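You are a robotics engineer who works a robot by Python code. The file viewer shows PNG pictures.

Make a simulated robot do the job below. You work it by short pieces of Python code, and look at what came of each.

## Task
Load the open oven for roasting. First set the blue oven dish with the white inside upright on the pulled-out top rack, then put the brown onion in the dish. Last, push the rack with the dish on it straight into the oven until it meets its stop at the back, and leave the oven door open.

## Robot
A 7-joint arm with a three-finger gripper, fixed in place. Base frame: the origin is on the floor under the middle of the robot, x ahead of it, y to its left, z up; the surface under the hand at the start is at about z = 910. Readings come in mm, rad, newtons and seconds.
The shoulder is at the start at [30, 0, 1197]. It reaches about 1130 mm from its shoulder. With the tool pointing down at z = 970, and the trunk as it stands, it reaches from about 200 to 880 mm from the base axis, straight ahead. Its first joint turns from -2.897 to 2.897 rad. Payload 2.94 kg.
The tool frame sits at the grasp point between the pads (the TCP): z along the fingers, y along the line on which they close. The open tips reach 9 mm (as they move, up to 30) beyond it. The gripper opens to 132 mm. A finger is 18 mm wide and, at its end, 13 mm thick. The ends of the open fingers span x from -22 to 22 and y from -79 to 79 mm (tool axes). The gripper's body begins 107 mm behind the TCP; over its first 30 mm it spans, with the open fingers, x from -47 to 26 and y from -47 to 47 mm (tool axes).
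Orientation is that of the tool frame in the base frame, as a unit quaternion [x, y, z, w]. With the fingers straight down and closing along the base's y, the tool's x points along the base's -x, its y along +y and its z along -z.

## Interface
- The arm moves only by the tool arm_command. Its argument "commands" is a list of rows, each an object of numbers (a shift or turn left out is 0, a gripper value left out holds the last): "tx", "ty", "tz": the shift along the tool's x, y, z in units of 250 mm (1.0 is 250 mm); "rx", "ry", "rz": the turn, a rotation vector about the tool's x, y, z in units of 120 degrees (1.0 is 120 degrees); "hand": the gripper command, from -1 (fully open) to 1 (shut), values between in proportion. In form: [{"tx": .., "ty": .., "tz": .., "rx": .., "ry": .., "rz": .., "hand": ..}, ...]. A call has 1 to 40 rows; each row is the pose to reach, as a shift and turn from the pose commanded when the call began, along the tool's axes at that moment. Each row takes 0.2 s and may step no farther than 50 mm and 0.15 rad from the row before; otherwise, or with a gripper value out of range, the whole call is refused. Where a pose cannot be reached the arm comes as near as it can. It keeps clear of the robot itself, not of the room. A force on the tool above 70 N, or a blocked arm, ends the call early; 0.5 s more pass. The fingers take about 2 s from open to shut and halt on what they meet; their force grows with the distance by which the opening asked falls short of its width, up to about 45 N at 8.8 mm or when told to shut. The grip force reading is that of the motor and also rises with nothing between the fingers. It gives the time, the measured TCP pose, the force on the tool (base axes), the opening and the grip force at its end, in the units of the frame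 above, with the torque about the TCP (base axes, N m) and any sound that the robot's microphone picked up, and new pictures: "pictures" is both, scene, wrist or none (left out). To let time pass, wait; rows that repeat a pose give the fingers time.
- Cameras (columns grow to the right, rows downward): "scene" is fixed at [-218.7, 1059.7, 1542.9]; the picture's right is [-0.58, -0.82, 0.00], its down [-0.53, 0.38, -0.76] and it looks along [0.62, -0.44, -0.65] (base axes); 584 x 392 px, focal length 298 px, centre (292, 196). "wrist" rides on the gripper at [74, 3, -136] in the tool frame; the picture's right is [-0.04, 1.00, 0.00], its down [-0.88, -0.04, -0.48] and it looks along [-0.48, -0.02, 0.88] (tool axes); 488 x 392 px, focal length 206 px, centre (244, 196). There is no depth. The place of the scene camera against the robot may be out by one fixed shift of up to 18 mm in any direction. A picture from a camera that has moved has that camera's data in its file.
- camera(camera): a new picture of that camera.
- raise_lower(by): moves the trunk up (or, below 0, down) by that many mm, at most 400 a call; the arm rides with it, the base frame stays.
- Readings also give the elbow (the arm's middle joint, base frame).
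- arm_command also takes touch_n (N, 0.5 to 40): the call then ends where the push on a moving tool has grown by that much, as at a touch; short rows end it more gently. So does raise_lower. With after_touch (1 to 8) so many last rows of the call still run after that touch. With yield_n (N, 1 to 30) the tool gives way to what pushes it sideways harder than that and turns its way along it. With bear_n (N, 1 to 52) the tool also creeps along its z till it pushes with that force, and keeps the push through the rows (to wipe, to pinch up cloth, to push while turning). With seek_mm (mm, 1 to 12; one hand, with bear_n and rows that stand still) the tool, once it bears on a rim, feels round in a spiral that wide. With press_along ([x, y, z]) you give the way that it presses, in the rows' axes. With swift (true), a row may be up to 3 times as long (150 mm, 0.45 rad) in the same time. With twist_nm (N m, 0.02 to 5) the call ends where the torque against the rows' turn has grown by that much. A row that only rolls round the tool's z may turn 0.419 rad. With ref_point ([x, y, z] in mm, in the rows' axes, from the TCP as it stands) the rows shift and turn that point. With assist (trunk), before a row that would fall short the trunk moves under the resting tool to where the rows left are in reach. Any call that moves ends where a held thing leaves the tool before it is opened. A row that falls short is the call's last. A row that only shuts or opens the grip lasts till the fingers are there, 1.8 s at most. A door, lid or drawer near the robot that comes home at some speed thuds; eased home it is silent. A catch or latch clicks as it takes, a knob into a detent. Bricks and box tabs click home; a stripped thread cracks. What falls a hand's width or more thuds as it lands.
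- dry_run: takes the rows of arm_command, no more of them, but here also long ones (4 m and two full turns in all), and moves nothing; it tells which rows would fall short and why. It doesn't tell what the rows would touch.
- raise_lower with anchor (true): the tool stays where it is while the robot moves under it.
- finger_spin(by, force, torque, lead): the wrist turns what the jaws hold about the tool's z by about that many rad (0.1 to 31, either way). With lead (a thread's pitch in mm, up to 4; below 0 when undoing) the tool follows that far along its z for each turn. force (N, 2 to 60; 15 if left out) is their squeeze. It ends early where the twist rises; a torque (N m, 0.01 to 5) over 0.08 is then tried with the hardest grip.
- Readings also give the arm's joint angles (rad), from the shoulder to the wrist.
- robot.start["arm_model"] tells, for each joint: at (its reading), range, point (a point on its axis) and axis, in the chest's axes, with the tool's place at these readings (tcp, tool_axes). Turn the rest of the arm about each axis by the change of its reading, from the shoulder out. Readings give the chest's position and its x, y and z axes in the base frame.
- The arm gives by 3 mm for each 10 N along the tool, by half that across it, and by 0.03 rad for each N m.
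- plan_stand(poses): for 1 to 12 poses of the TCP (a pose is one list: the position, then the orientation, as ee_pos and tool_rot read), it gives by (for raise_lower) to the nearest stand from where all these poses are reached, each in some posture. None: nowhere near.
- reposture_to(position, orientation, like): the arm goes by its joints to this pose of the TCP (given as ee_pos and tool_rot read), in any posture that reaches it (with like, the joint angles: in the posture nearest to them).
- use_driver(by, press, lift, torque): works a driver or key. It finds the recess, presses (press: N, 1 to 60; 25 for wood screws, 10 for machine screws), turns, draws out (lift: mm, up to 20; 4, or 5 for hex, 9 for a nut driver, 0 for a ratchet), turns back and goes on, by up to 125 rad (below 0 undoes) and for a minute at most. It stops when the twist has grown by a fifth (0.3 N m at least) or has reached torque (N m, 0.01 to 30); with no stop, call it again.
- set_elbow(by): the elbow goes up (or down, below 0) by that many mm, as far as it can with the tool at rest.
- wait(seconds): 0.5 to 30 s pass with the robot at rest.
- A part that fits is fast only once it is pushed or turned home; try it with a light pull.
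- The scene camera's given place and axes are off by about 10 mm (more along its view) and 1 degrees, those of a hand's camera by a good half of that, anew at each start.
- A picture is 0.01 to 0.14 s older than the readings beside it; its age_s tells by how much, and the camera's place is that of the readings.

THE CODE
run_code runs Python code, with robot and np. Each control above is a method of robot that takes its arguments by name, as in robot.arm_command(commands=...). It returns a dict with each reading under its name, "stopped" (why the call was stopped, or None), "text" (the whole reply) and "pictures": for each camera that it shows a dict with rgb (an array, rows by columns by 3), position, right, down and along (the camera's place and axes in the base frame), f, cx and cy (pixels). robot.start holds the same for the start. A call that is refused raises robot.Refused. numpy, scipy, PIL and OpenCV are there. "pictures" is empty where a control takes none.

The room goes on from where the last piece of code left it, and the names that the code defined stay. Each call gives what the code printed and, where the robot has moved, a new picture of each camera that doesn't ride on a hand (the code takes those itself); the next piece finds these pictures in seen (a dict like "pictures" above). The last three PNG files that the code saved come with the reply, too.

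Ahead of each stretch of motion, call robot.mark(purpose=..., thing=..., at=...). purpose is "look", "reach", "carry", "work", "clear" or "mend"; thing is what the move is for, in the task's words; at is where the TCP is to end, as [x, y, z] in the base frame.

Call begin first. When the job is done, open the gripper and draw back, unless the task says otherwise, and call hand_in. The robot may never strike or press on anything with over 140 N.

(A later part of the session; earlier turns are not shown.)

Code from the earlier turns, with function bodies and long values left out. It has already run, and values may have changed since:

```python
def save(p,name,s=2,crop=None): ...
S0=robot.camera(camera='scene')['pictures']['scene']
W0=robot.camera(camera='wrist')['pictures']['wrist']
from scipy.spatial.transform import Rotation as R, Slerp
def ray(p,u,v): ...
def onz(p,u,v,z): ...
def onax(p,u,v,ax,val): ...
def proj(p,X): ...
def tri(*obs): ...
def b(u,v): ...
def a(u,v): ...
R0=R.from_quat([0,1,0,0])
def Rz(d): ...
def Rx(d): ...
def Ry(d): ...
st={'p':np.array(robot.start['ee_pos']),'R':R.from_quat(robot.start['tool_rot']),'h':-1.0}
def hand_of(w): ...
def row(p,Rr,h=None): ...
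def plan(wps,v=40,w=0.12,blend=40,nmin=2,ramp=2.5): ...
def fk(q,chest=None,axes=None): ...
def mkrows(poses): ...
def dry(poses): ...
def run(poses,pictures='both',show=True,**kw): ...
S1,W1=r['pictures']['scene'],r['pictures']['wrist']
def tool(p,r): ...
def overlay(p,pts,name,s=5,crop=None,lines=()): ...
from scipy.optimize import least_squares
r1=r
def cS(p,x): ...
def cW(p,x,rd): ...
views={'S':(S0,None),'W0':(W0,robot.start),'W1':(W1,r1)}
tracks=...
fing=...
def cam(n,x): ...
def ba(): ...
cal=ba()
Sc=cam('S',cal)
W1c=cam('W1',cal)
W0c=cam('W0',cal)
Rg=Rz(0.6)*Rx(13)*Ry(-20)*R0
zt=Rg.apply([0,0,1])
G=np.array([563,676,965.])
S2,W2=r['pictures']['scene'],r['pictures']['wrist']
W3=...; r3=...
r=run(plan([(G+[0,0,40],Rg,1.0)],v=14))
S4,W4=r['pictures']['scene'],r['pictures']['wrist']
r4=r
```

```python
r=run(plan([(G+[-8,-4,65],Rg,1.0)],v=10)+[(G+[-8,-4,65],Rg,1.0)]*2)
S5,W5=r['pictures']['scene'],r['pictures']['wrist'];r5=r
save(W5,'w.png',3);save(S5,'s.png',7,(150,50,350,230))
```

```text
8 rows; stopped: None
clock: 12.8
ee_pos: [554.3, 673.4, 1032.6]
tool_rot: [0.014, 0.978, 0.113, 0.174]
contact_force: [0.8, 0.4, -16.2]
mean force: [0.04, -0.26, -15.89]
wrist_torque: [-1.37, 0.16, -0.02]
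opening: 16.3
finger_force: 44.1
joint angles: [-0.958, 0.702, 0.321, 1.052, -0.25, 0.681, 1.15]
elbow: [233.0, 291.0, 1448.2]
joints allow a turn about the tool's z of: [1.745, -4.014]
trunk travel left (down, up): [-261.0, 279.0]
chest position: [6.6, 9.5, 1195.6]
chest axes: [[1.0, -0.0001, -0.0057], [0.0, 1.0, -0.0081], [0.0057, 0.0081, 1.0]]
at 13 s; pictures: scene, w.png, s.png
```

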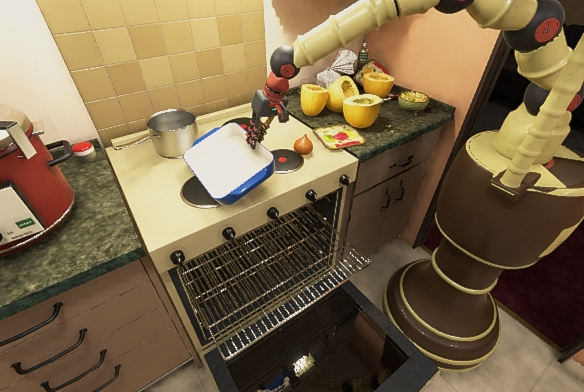

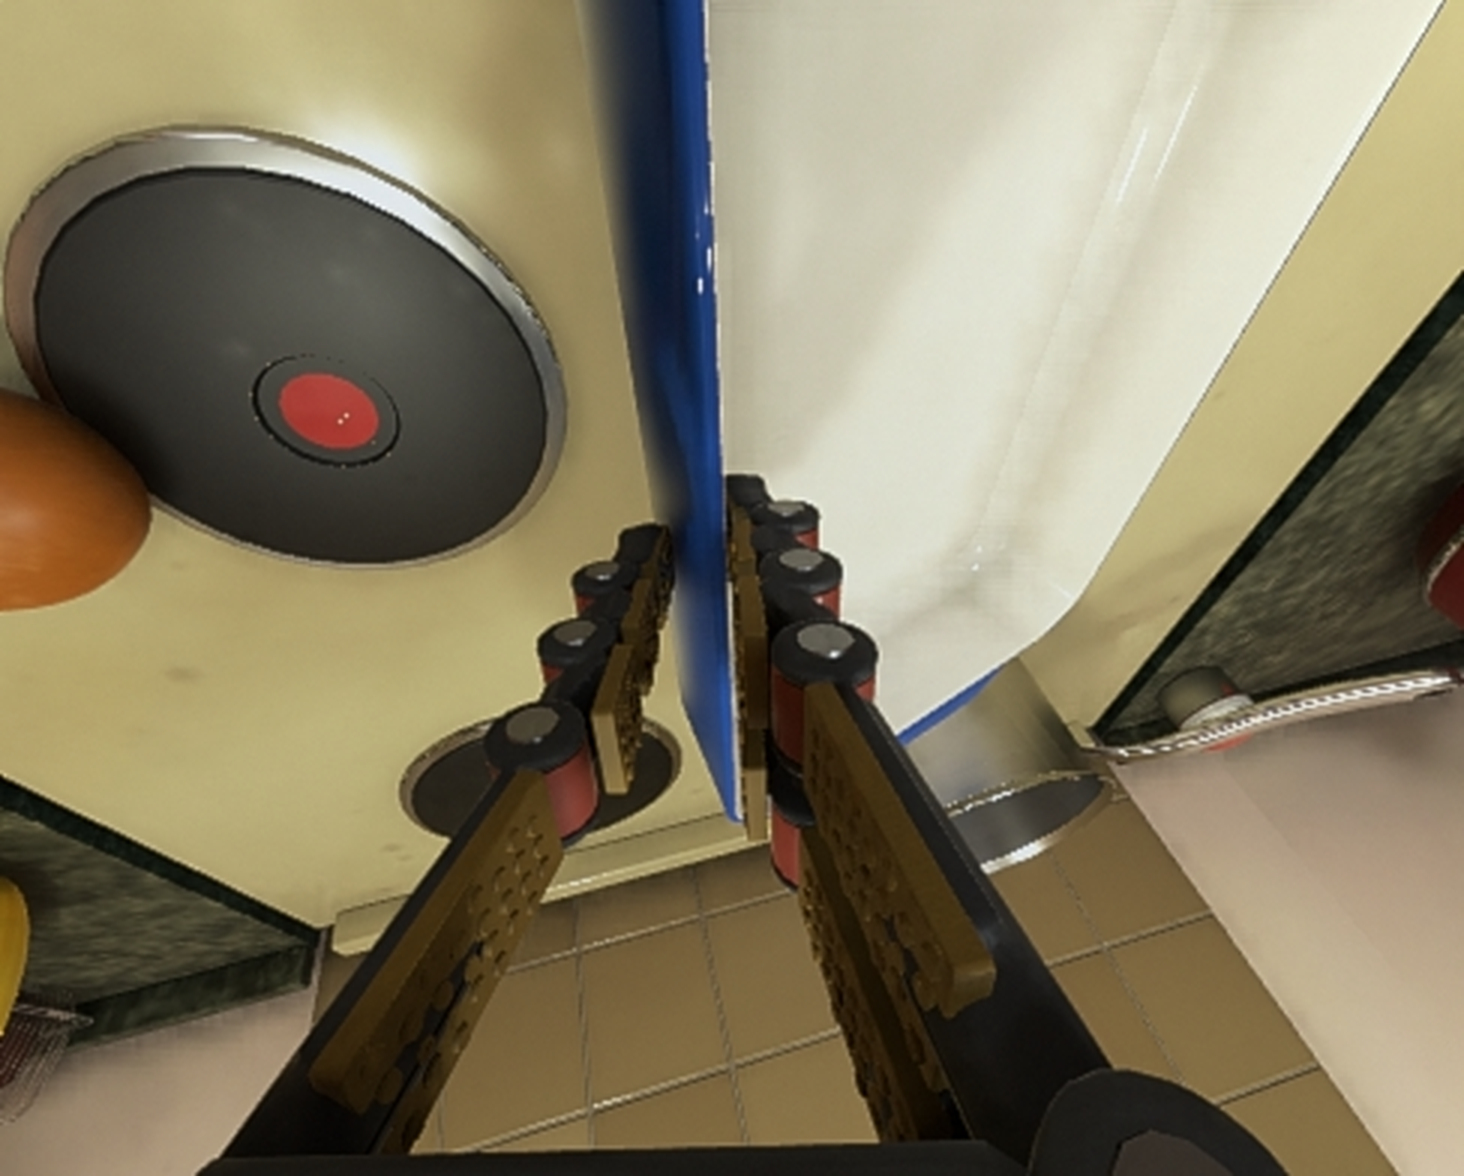

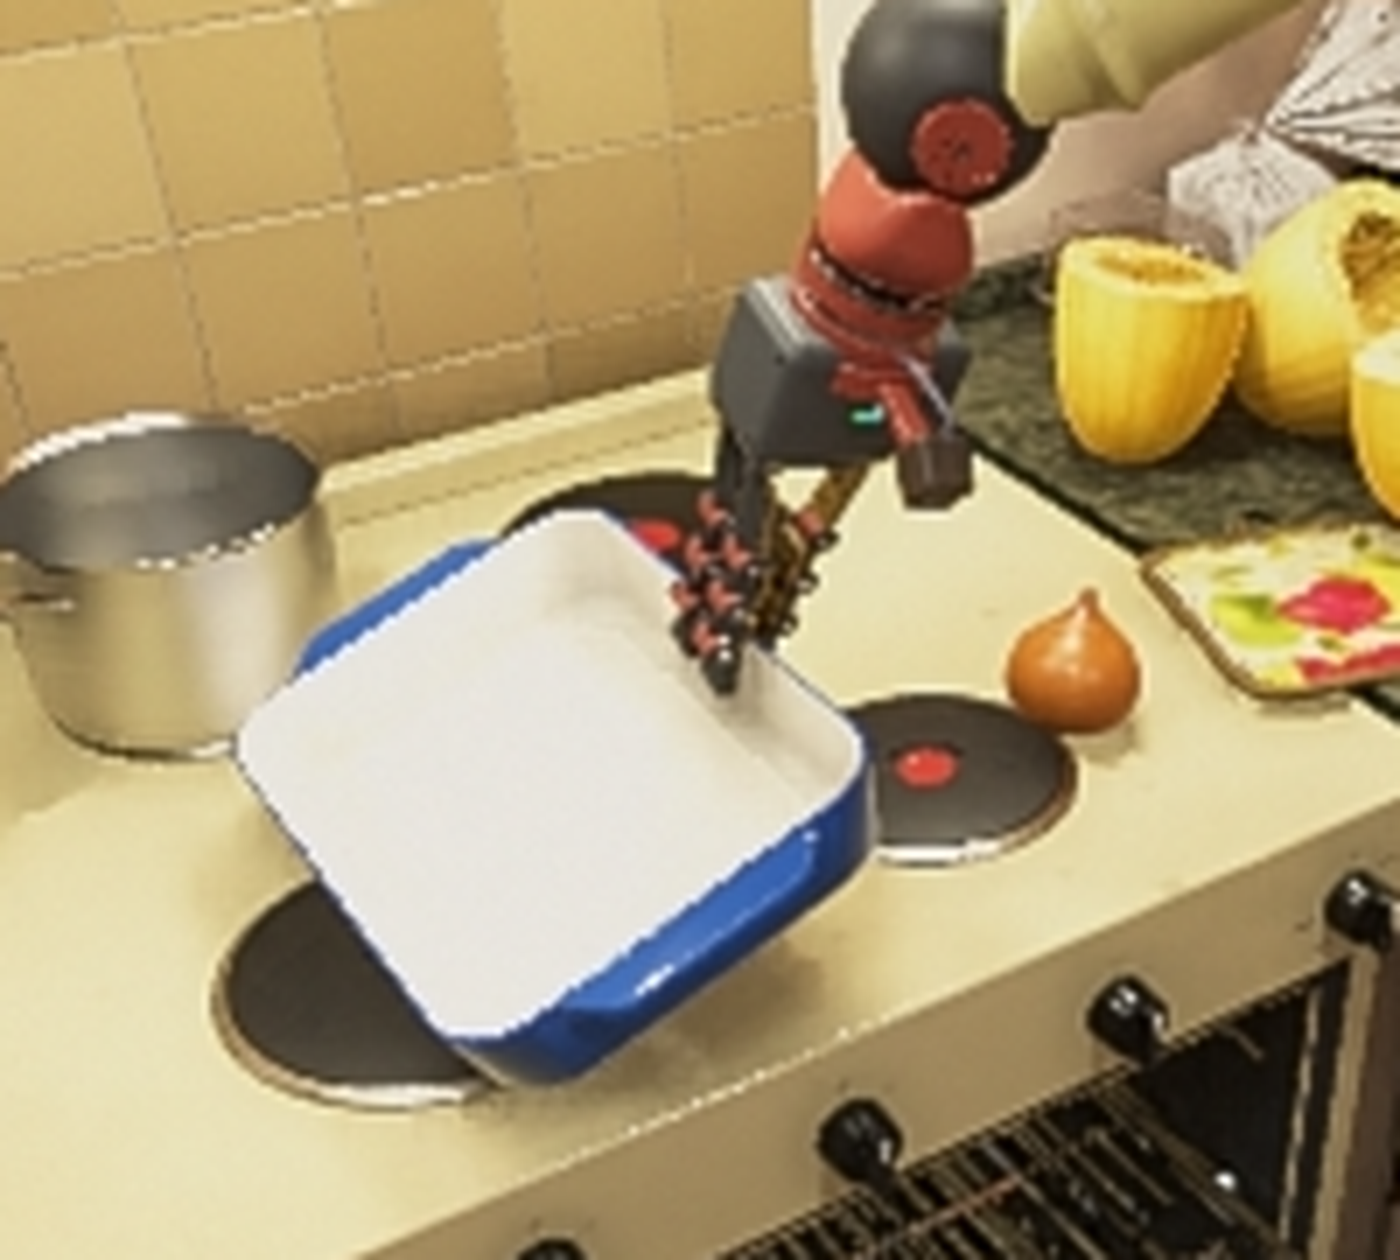

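```python
def rrect(hx,hy,rad,z,n=12):
    P=[]
    for cx,cy,a0 in [(hx-rad,hy-rad,0),(-hx+rad,hy-rad,90),(-hx+rad,-hy+rad,180),(hx-rad,-hy+rad,270)]:
        for t in np.radians(np.linspace(a0,a0+90,n)): P.append((cx+rad*np.cos(t),cy+rad*np.sin(t),z))
    return np.array(P+[P[0]])
RIM=rrect(146,105.5,28,0)
def dseg(uv,poly):
    A=poly[:-1];B=poly[1:];d=B-A;t=np.clip(((uv-A)*d).sum(1)/((d*d).sum(1)+1e-9),0,1)
    return np.linalg.norm(A+d*t[:,None]-uv,axis=1).min()
def fitdish(obs,x0):
    def res(x):
        P=R.from_euler('xyz',x[3:],degrees=True).apply(RIM)+x[:3];o=[]
        for c,pts in obs:
            Pd=np.concatenate([np.linspace(A,B,6)[:-1] for A,B in zip(P[:-1],P[1:])]+[P[-1:]])
            Pd=Pd[(Pd-c['position'])@c['along']>15];poly=proj(c,Pd)
            o+=[dseg(np.array(q),poly) for q in pts]
        return o
    s=least_squares(res,x0);print('fit',s.x,'rms',np.sqrt(2*s.cost/len(s.fun)));return s.x
def s7(L): return [(150+u/7,50+v/7) for u,v in L]
def w3(L): return [(u/3,v/3) for u,v in L]
f3=fitdish([(Sc,s7([(215,740),(320,890),(420,1020),(490,1030),(680,952),(850,885),(868,855),(800,778),(630,620),(570,610),(400,655),(260,700)])),(cW(W3,cal[6:12],r3),w3([(636,0),(665,260),(688,480),(1464,497),(1300,660),(1200,740),(1080,773),(920,810)]))],[564,778,980,0,0,0])
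f4=fitdish([(Sc,s7([(214,742),(310,880),(420,1020),(480,1025),(660,932),(830,835),(853,790),(800,722),(610,558),(560,545),(380,630),(245,695)])),(cW(W4,cal[6:12],r4),w3([(690,0),(704,260),(715,480),(1464,210),(1300,425),(1130,645),(1030,708),(910,765)]))],[564,778,1000,-10,0,0])
f5=fitdish([(Sc,s7([(238,750),(340,895),(440,1030),(500,1033),(670,915),(840,795),(862,750),(810,685),(615,520),(570,510),(400,605),(270,698)])),(cW(W5,cal[6:12],r5),w3([(706,0),(716,260),(724,480),(1445,0),(1260,300),(1085,590),(1005,663),(900,735)]))],[554,778,1010,-20,0,0])
for f,rd in((f3,r3),(f4,r4),(f5,r5)):
    Rd=R.from_euler('xyz',f[3:],degrees=True)
    print('TCP in dish',Rd.inv().apply(np.array(rd['ee_pos'])-f[:3]),'low edge',Rd.apply([0,88,-60])+f[:3])
```

```text
fit [563.6 778.5 979.    1.   -0.6   1. ] rms 1.01901341535175
fit [566.9 781.7 996.9 -10.7  -0.7   0.1] rms 0.6014452432158788
fit [ 560.9  777.2 1006.9  -18.3   -0.4   -0.1] rms 0.722031847428391
TCP in dish [  -4.4 -105.3  -11.7] low edge [562.6 867.6 920.6]
TCP in dish [  -3.4 -105.5  -10.9] low edge [567.6 856.9 921.6]
TCP in dish [  -6.3 -106.7   -8.2] low edge [561.6 841.9 922.3]
at 13 s; pictures: none, as the robot has not moved
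```

```python
robot.mark(purpose='mend',thing='blue oven dish',at=(G+12*zt).tolist())
Gb=G+[0,1,3]
r=run(plan([(Gb,Rg,1.0)],v=16)+[(Gb,Rg,hand_of(18))])
S6,W6=r['pictures']['scene'],r['pictures']['wrist'];r6=r
save(W6,'w.png',3);save(S6,'s.png',7,(150,50,350,230))
```

```text
8 rows; stopped: None
clock: 15.9
ee_pos: [561.3, 678.2, 970.3]
tool_rot: [0.015, 0.978, 0.112, 0.174]
contact_force: [0.8, -1.1, 0.1]
wrist_torque: [-0.01, 0.02, 0.02]
opening: 17.6
finger_force: 0.0
joint angles: [-0.953, 0.798, 0.34, 1.002, -0.267, 0.623, 1.171]
elbow: [250.3, 309.1, 1409.4]
joints allow a turn about the tool's z of: [1.745, -4.189]
trunk travel left (down, up): [-261.0, 279.0]
chest position: [3.8, 7.6, 1195.2]
chest axes: [[1.0, 0.0, -0.0042], [0.0, 1.0, -0.006], [0.0042, 0.006, 1.0]]
at 16 s; pictures: scene, w.png, s.png
```

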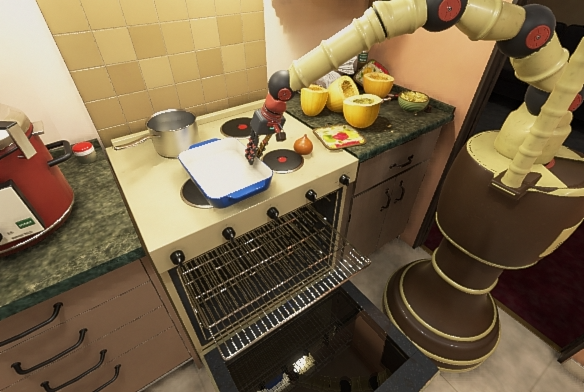

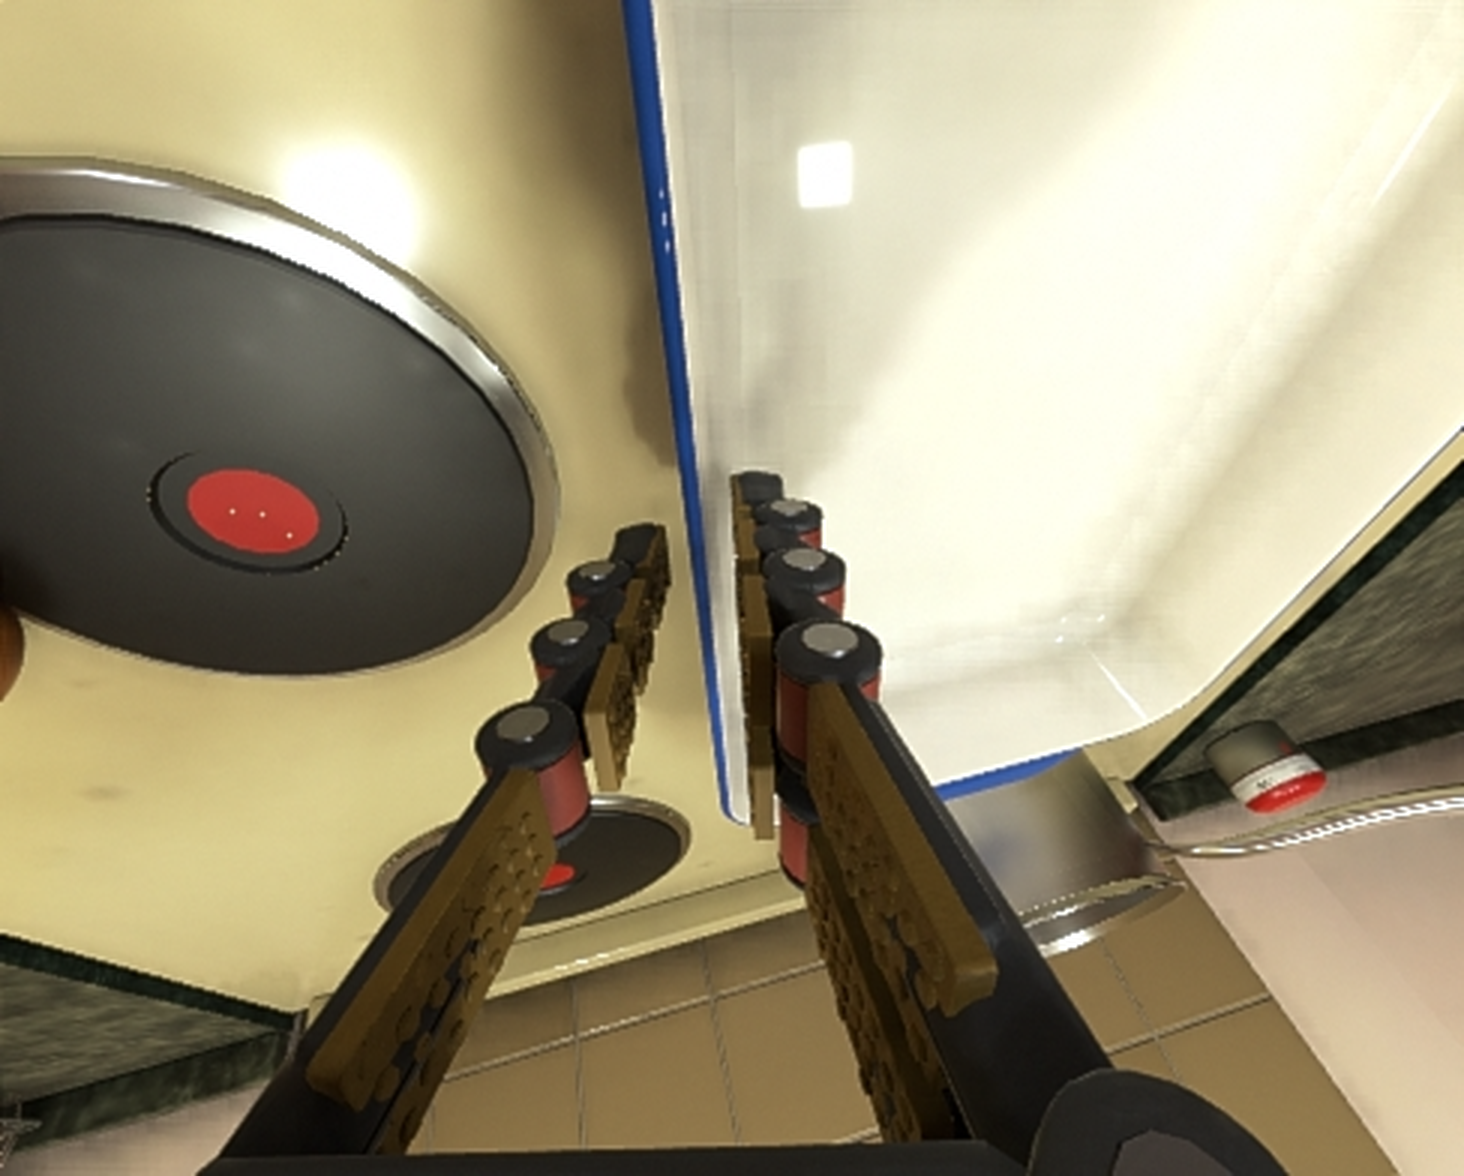

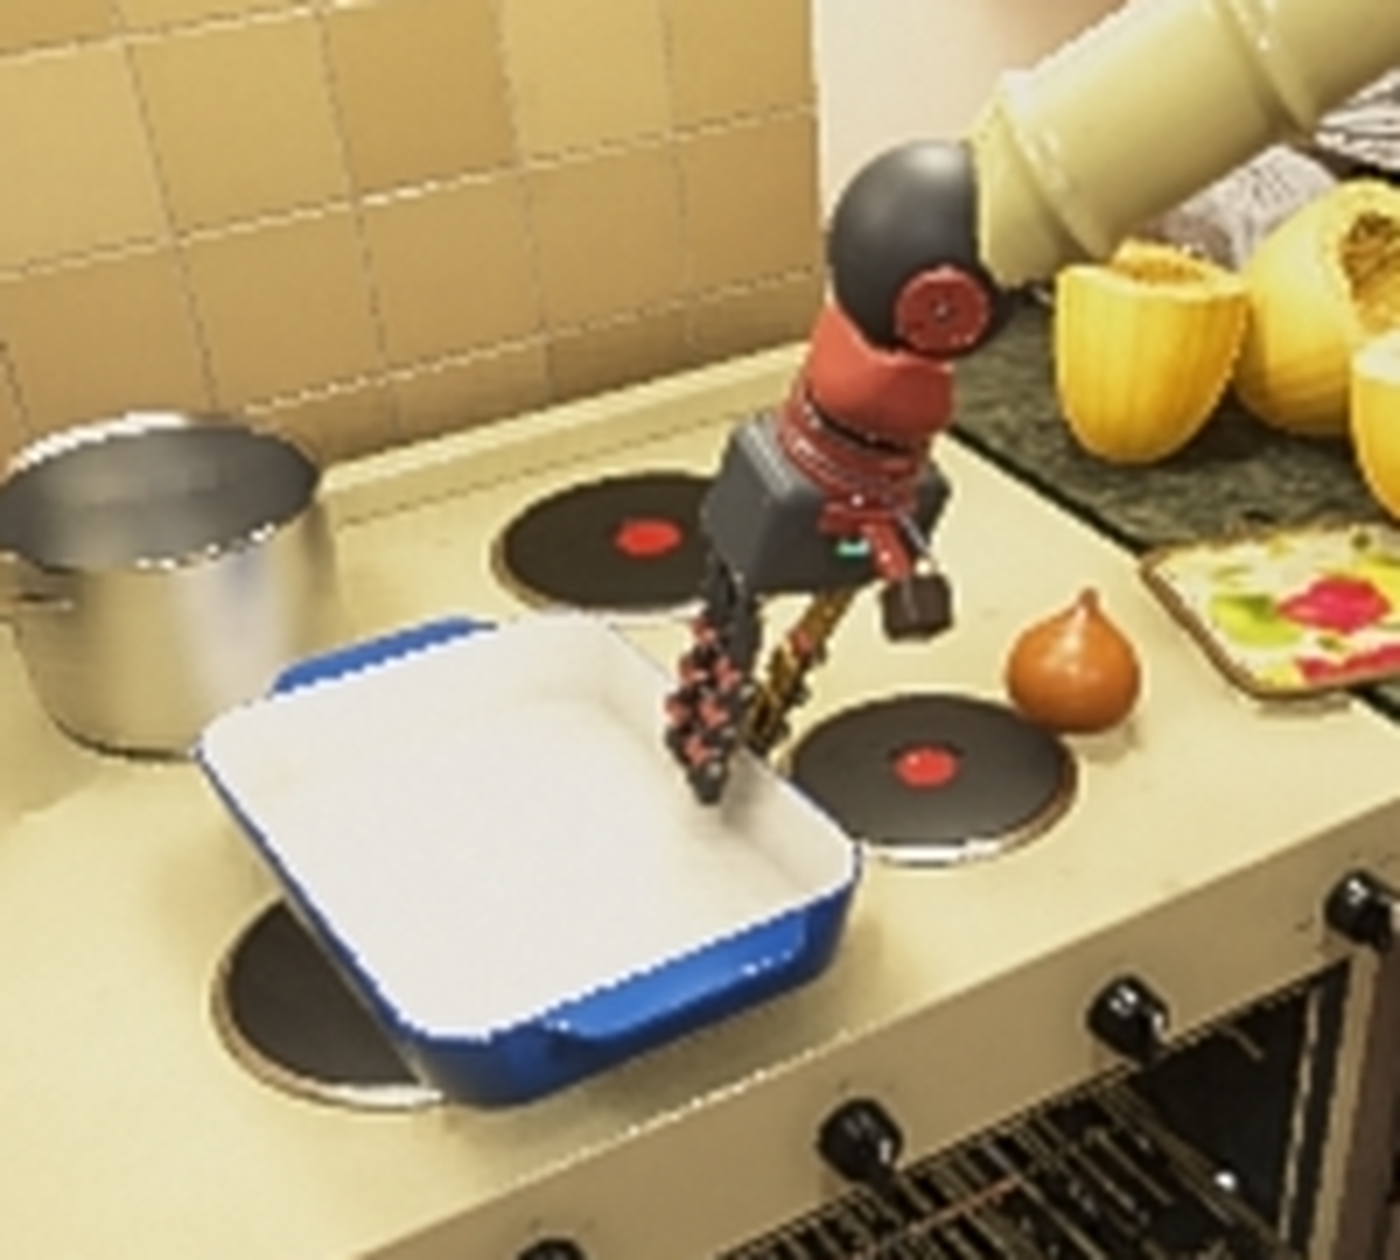

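```python
p0=st['p'].copy()
r=run([(p0+zt*d+np.array([-1.5,0,0])*d/27,Rg,hand_of(18)) for d in (4,8,12,15,17,19,21,23,25,27)],touch_n=3)
S7,W7=r['pictures']['scene'],r['pictures']['wrist'];r7=r
save(W7,'w.png',3);save(S7,'s.png',7,(150,50,350,230))
```

```text
10 rows; stopped: stopped in row 10: the force on the tool changed by as much as was asked; the commanded pose now lies on the row's line, as far along as the tool got
clock: 18.6
ee_pos: [568.7, 682.1, 947.0]
tool_rot: [0.015, 0.978, 0.112, 0.173]
contact_force: [-0.2, 0.6, 0.4]
wrist_torque: [-0.03, 0.0, 0.04]
opening: 17.6
finger_force: 0.1
joint angles: [-0.948, 0.852, 0.335, 0.963, -0.265, 0.613, 1.166]
elbow: [258.0, 319.1, 1389.1]
joints allow a turn about the tool's z of: [1.745, -4.189]
trunk travel left (down, up): [-261.0, 279.0]
chest position: [3.8, 7.7, 1195.2]
chest axes: [[1.0, 0.0, -0.0042], [0.0, 1.0, -0.006], [0.0042, 0.006, 1.0]]
stopped in row 10: the force on the tool changed by as much as was asked; the commanded pose now lies on the row's line, as far along as the tool got
at 19 s; pictures: scene, w.png, s.png
```

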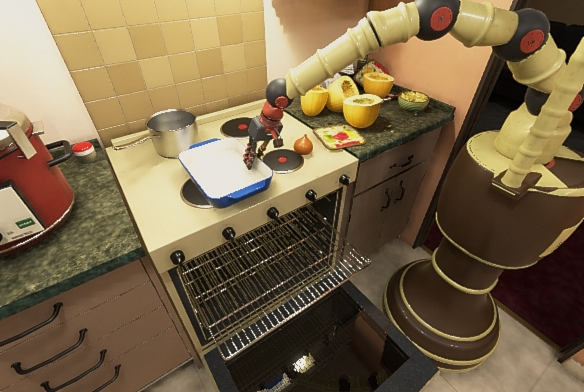

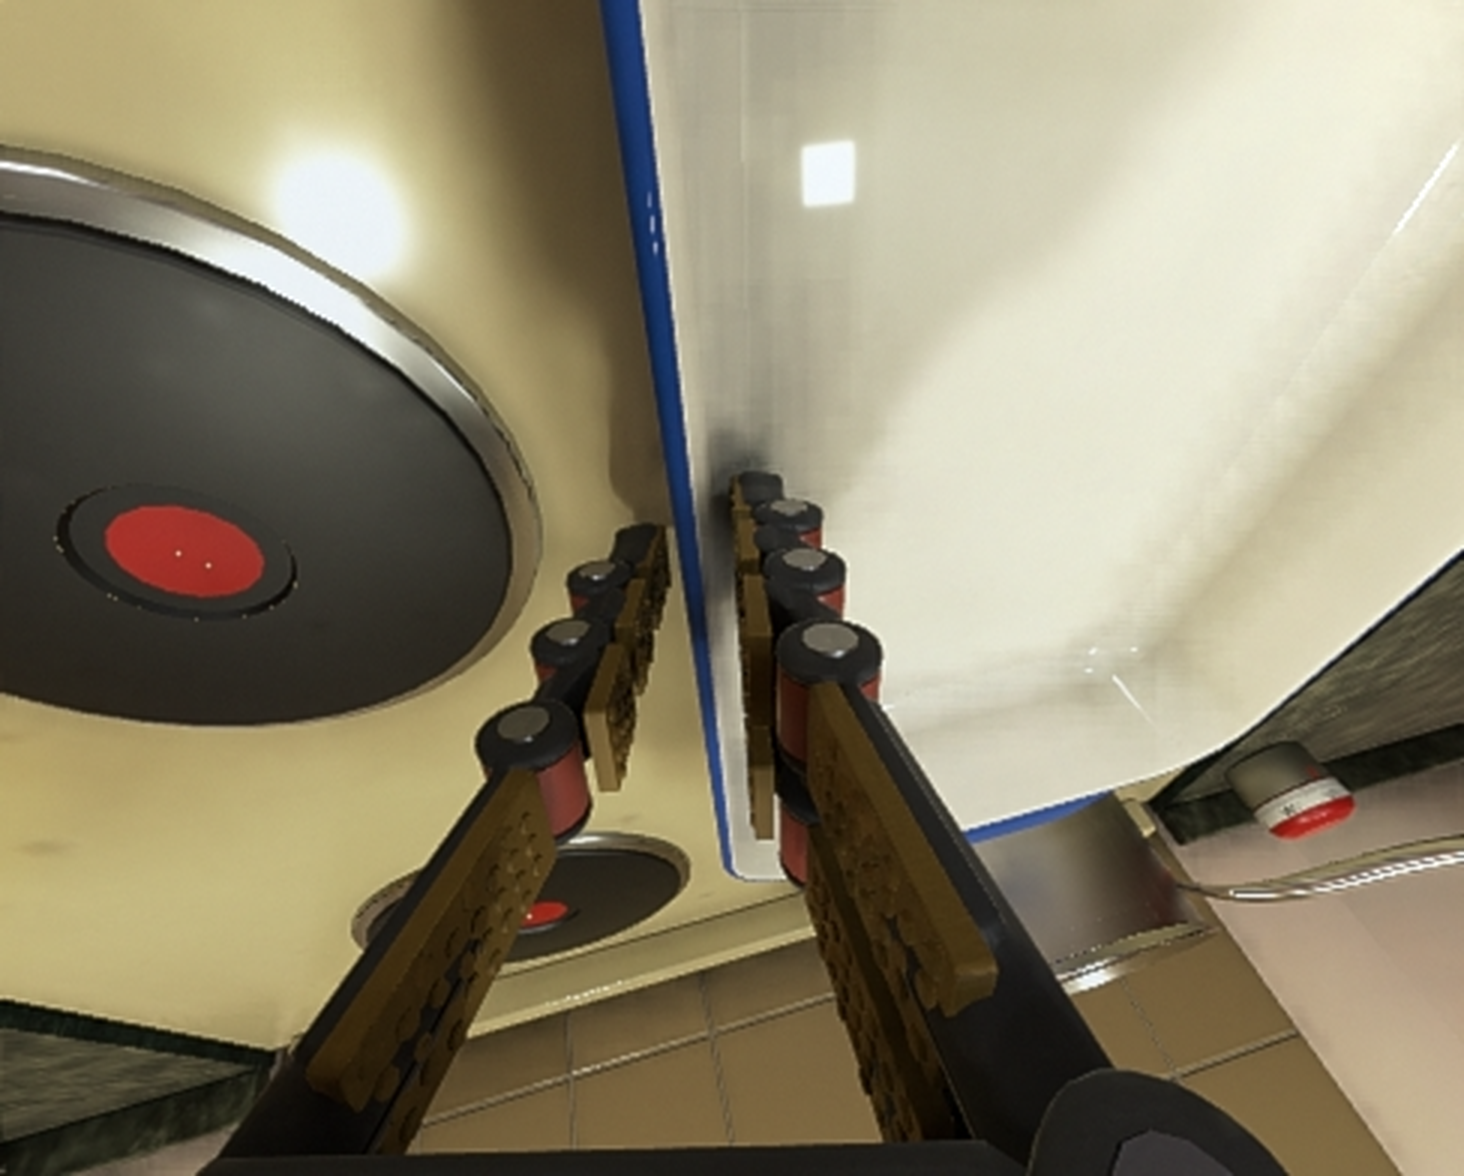

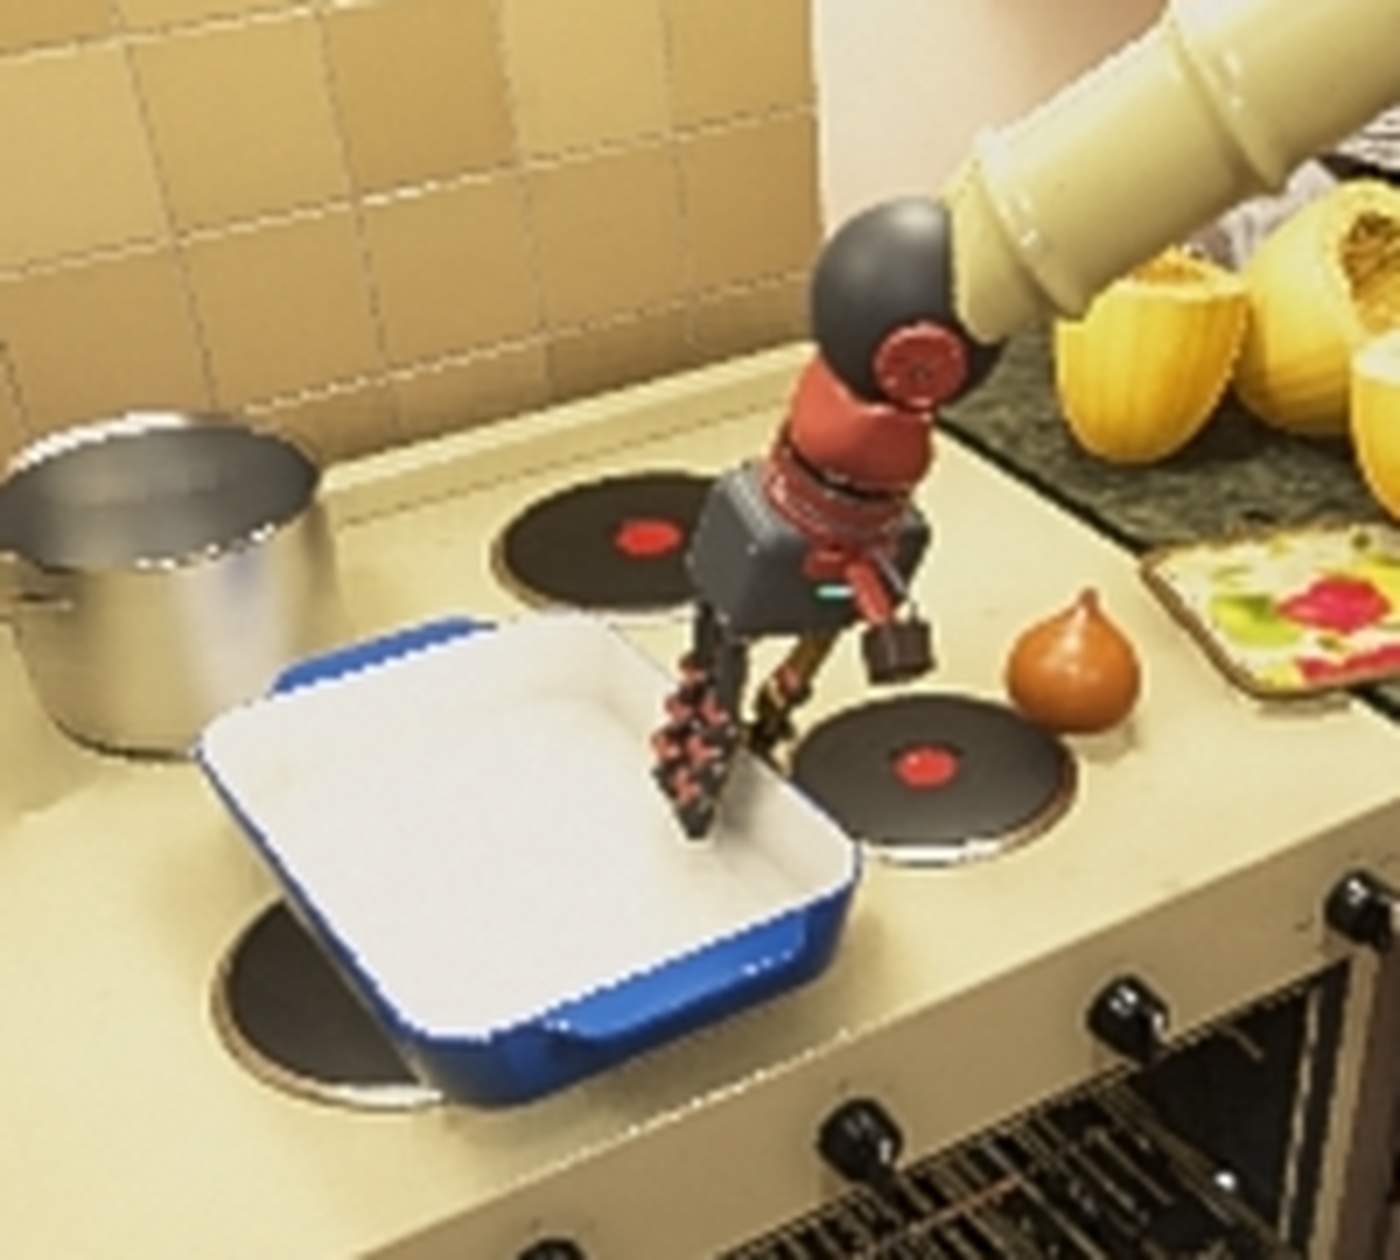

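```python
G2=st['p']-2*zt+[-2,0,0];Rg=st['R']
r=run([(G2,Rg,hand_of(18)),(G2,Rg,1.0),(G2,Rg,1.0)])
S8,W8=r['pictures']['scene'],r['pictures']['wrist'];r8=r
robot.mark(purpose='carry',thing='blue oven dish',at=[390,600,590])
r=run(plan([(G2+[0,0,20],Rg,1.0),(G2+[-8,-2,48],Rg,1.0)],v=14,blend=15))
S9,W9=r['pictures']['scene'],r['pictures']['wrist'];r9=r
save(W9,'w.png',3);save(S9,'s.png',7,(150,50,350,230))
```

```text
3 rows; stopped: None
clock: 20.7
ee_pos: [567.7, 682.6, 947.3]
tool_rot: [0.013, 0.98, 0.098, 0.172]
contact_force: [0.6, 2.8, -2.3]
mean force: [-0.27, 0.73, -0.52]
wrist_torque: [-0.97, 0.04, -0.04]
opening: 4.6
finger_force: 43.9
joint angles: [-0.955, 0.857, 0.326, 0.955, -0.281, 0.649, 1.176]
elbow: [255.3, 320.8, 1390.5]
joints allow a turn about the tool's z of: [1.745, -4.189]
trunk travel left (down, up): [-261.0, 279.0]
chest position: [6.1, 9.3, 1196.4]
chest axes: [[1.0, 0.0, -0.0051], [0.0, 1.0, -0.0075], [0.0051, 0.0075, 1.0]]
7 rows; stopped: None
clock: 22.8
ee_pos: [559.0, 679.3, 999.4]
tool_rot: [0.015, 0.979, 0.106, 0.174]
contact_force: [0.7, -0.4, -17.7]
wrist_torque: [-1.85, 0.08, -0.03]
opening: 5.6
finger_force: 44.0
joint angles: [-0.96, 0.764, 0.325, 1.005, -0.267, 0.675, 1.169]
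elbow: [245.3, 303.5, 1427.4]
joints allow a turn about the tool's z of: [1.745, -4.189]
trunk travel left (down, up): [-261.0, 279.0]
chest position: [7.0, 9.1, 1196.4]
chest axes: [[1.0, 0.0, -0.0059], [0.0, 1.0, -0.0082], [0.0059, 0.0082, 0.9999]]
at 23 s; pictures: scene, w.png, s.png
```

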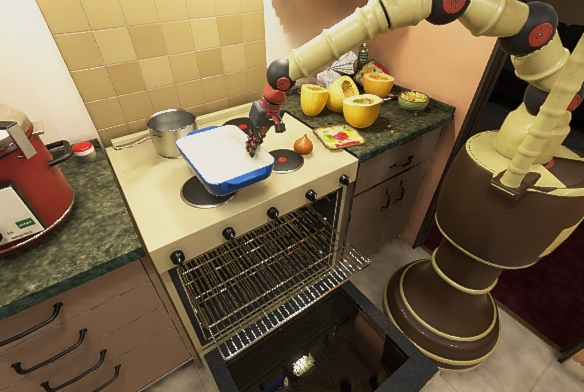

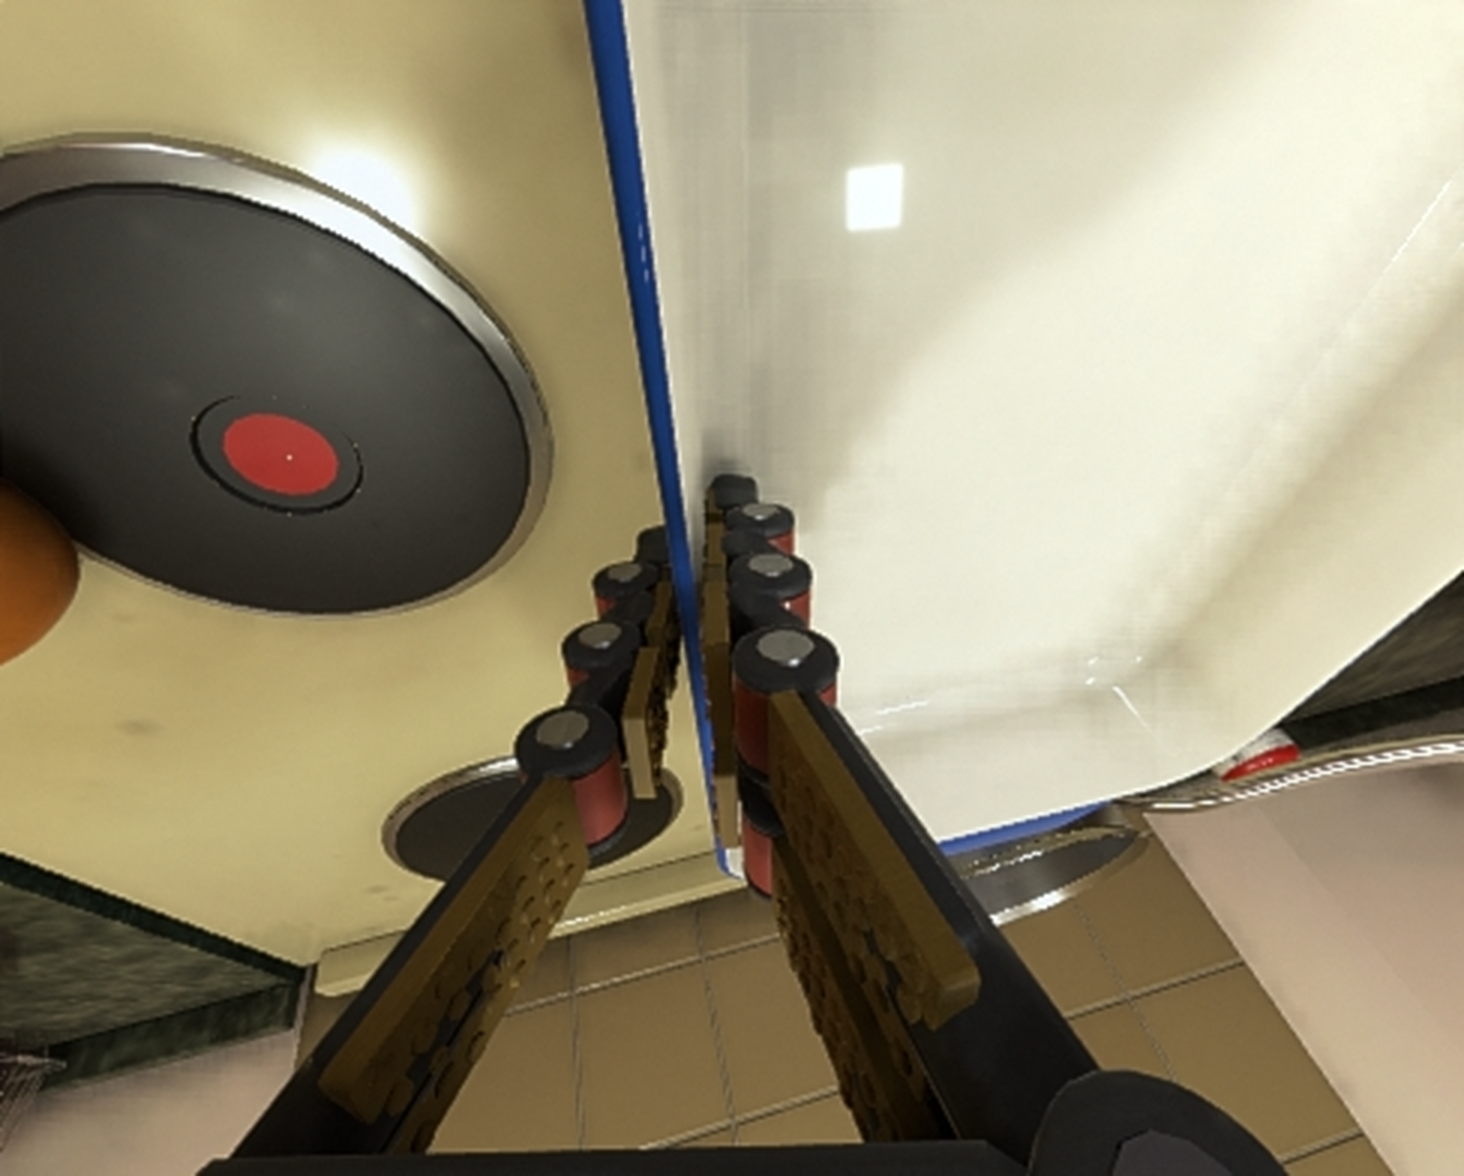

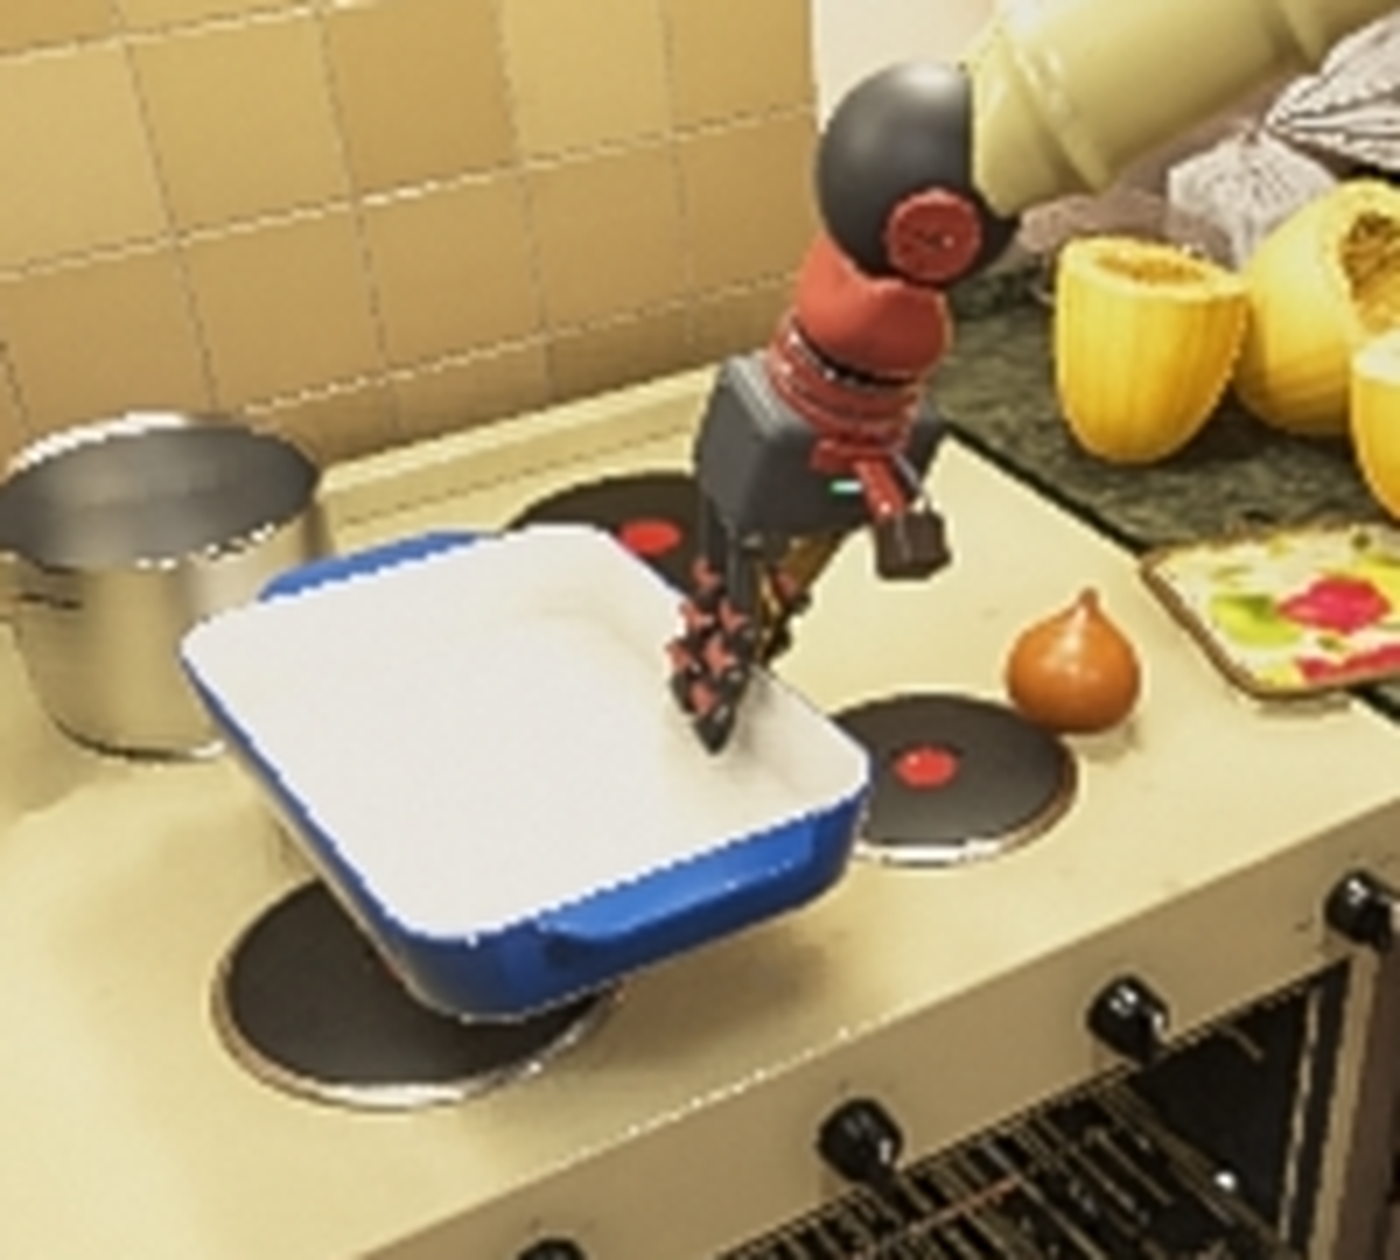

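```python
Rc=Rz(14)*Rg
path=plan([((194,590,995),Rc,1.0),((194,585,700),Rc,1.0)],v=34,blend=70,ramp=4)
print(len(path));
txt=robot.dry_run(commands=mkrows(path+[((230,595,660),Rz(8)*Rg,1.0),((385,603,630),Rg,1.0),((385,603,565),Rg,1.0)]))['text'];print(txt)
if 'every row' in txt:
    r=run(path)
    S10,W10=r['pictures']['scene'],r['pictures']['wrist'];r10=r
    save(W10,'w.png',3);save(S10,'s.png',5,(150,110,430,375))
```

```text
24
every row is in reach
24 rows; stopped: None
clock: 28.3
ee_pos: [194.1, 581.8, 700.2]
tool_rot: [-0.107, 0.972, 0.13, 0.164]
contact_force: [-0.7, 0.2, -16.8]
wrist_torque: [-1.73, -0.43, -0.01]
opening: 5.9
finger_force: 44.4
joint angles: [-1.401, 0.379, 1.478, 0.827, -1.18, 0.258, 2.306]
elbow: [79.2, 280.8, 1302.9]
joints allow a turn about the tool's z of: [1.047, -6.283]
trunk travel left (down, up): [-261.0, 279.0]
chest position: [2.1, 8.9, 1196.0]
chest axes: [[1.0, 0.0, -0.0018], [0.0, 1.0, -0.0072], [0.0018, 0.0072, 1.0]]
at 28 s; pictures: scene, w.png, s.png
```

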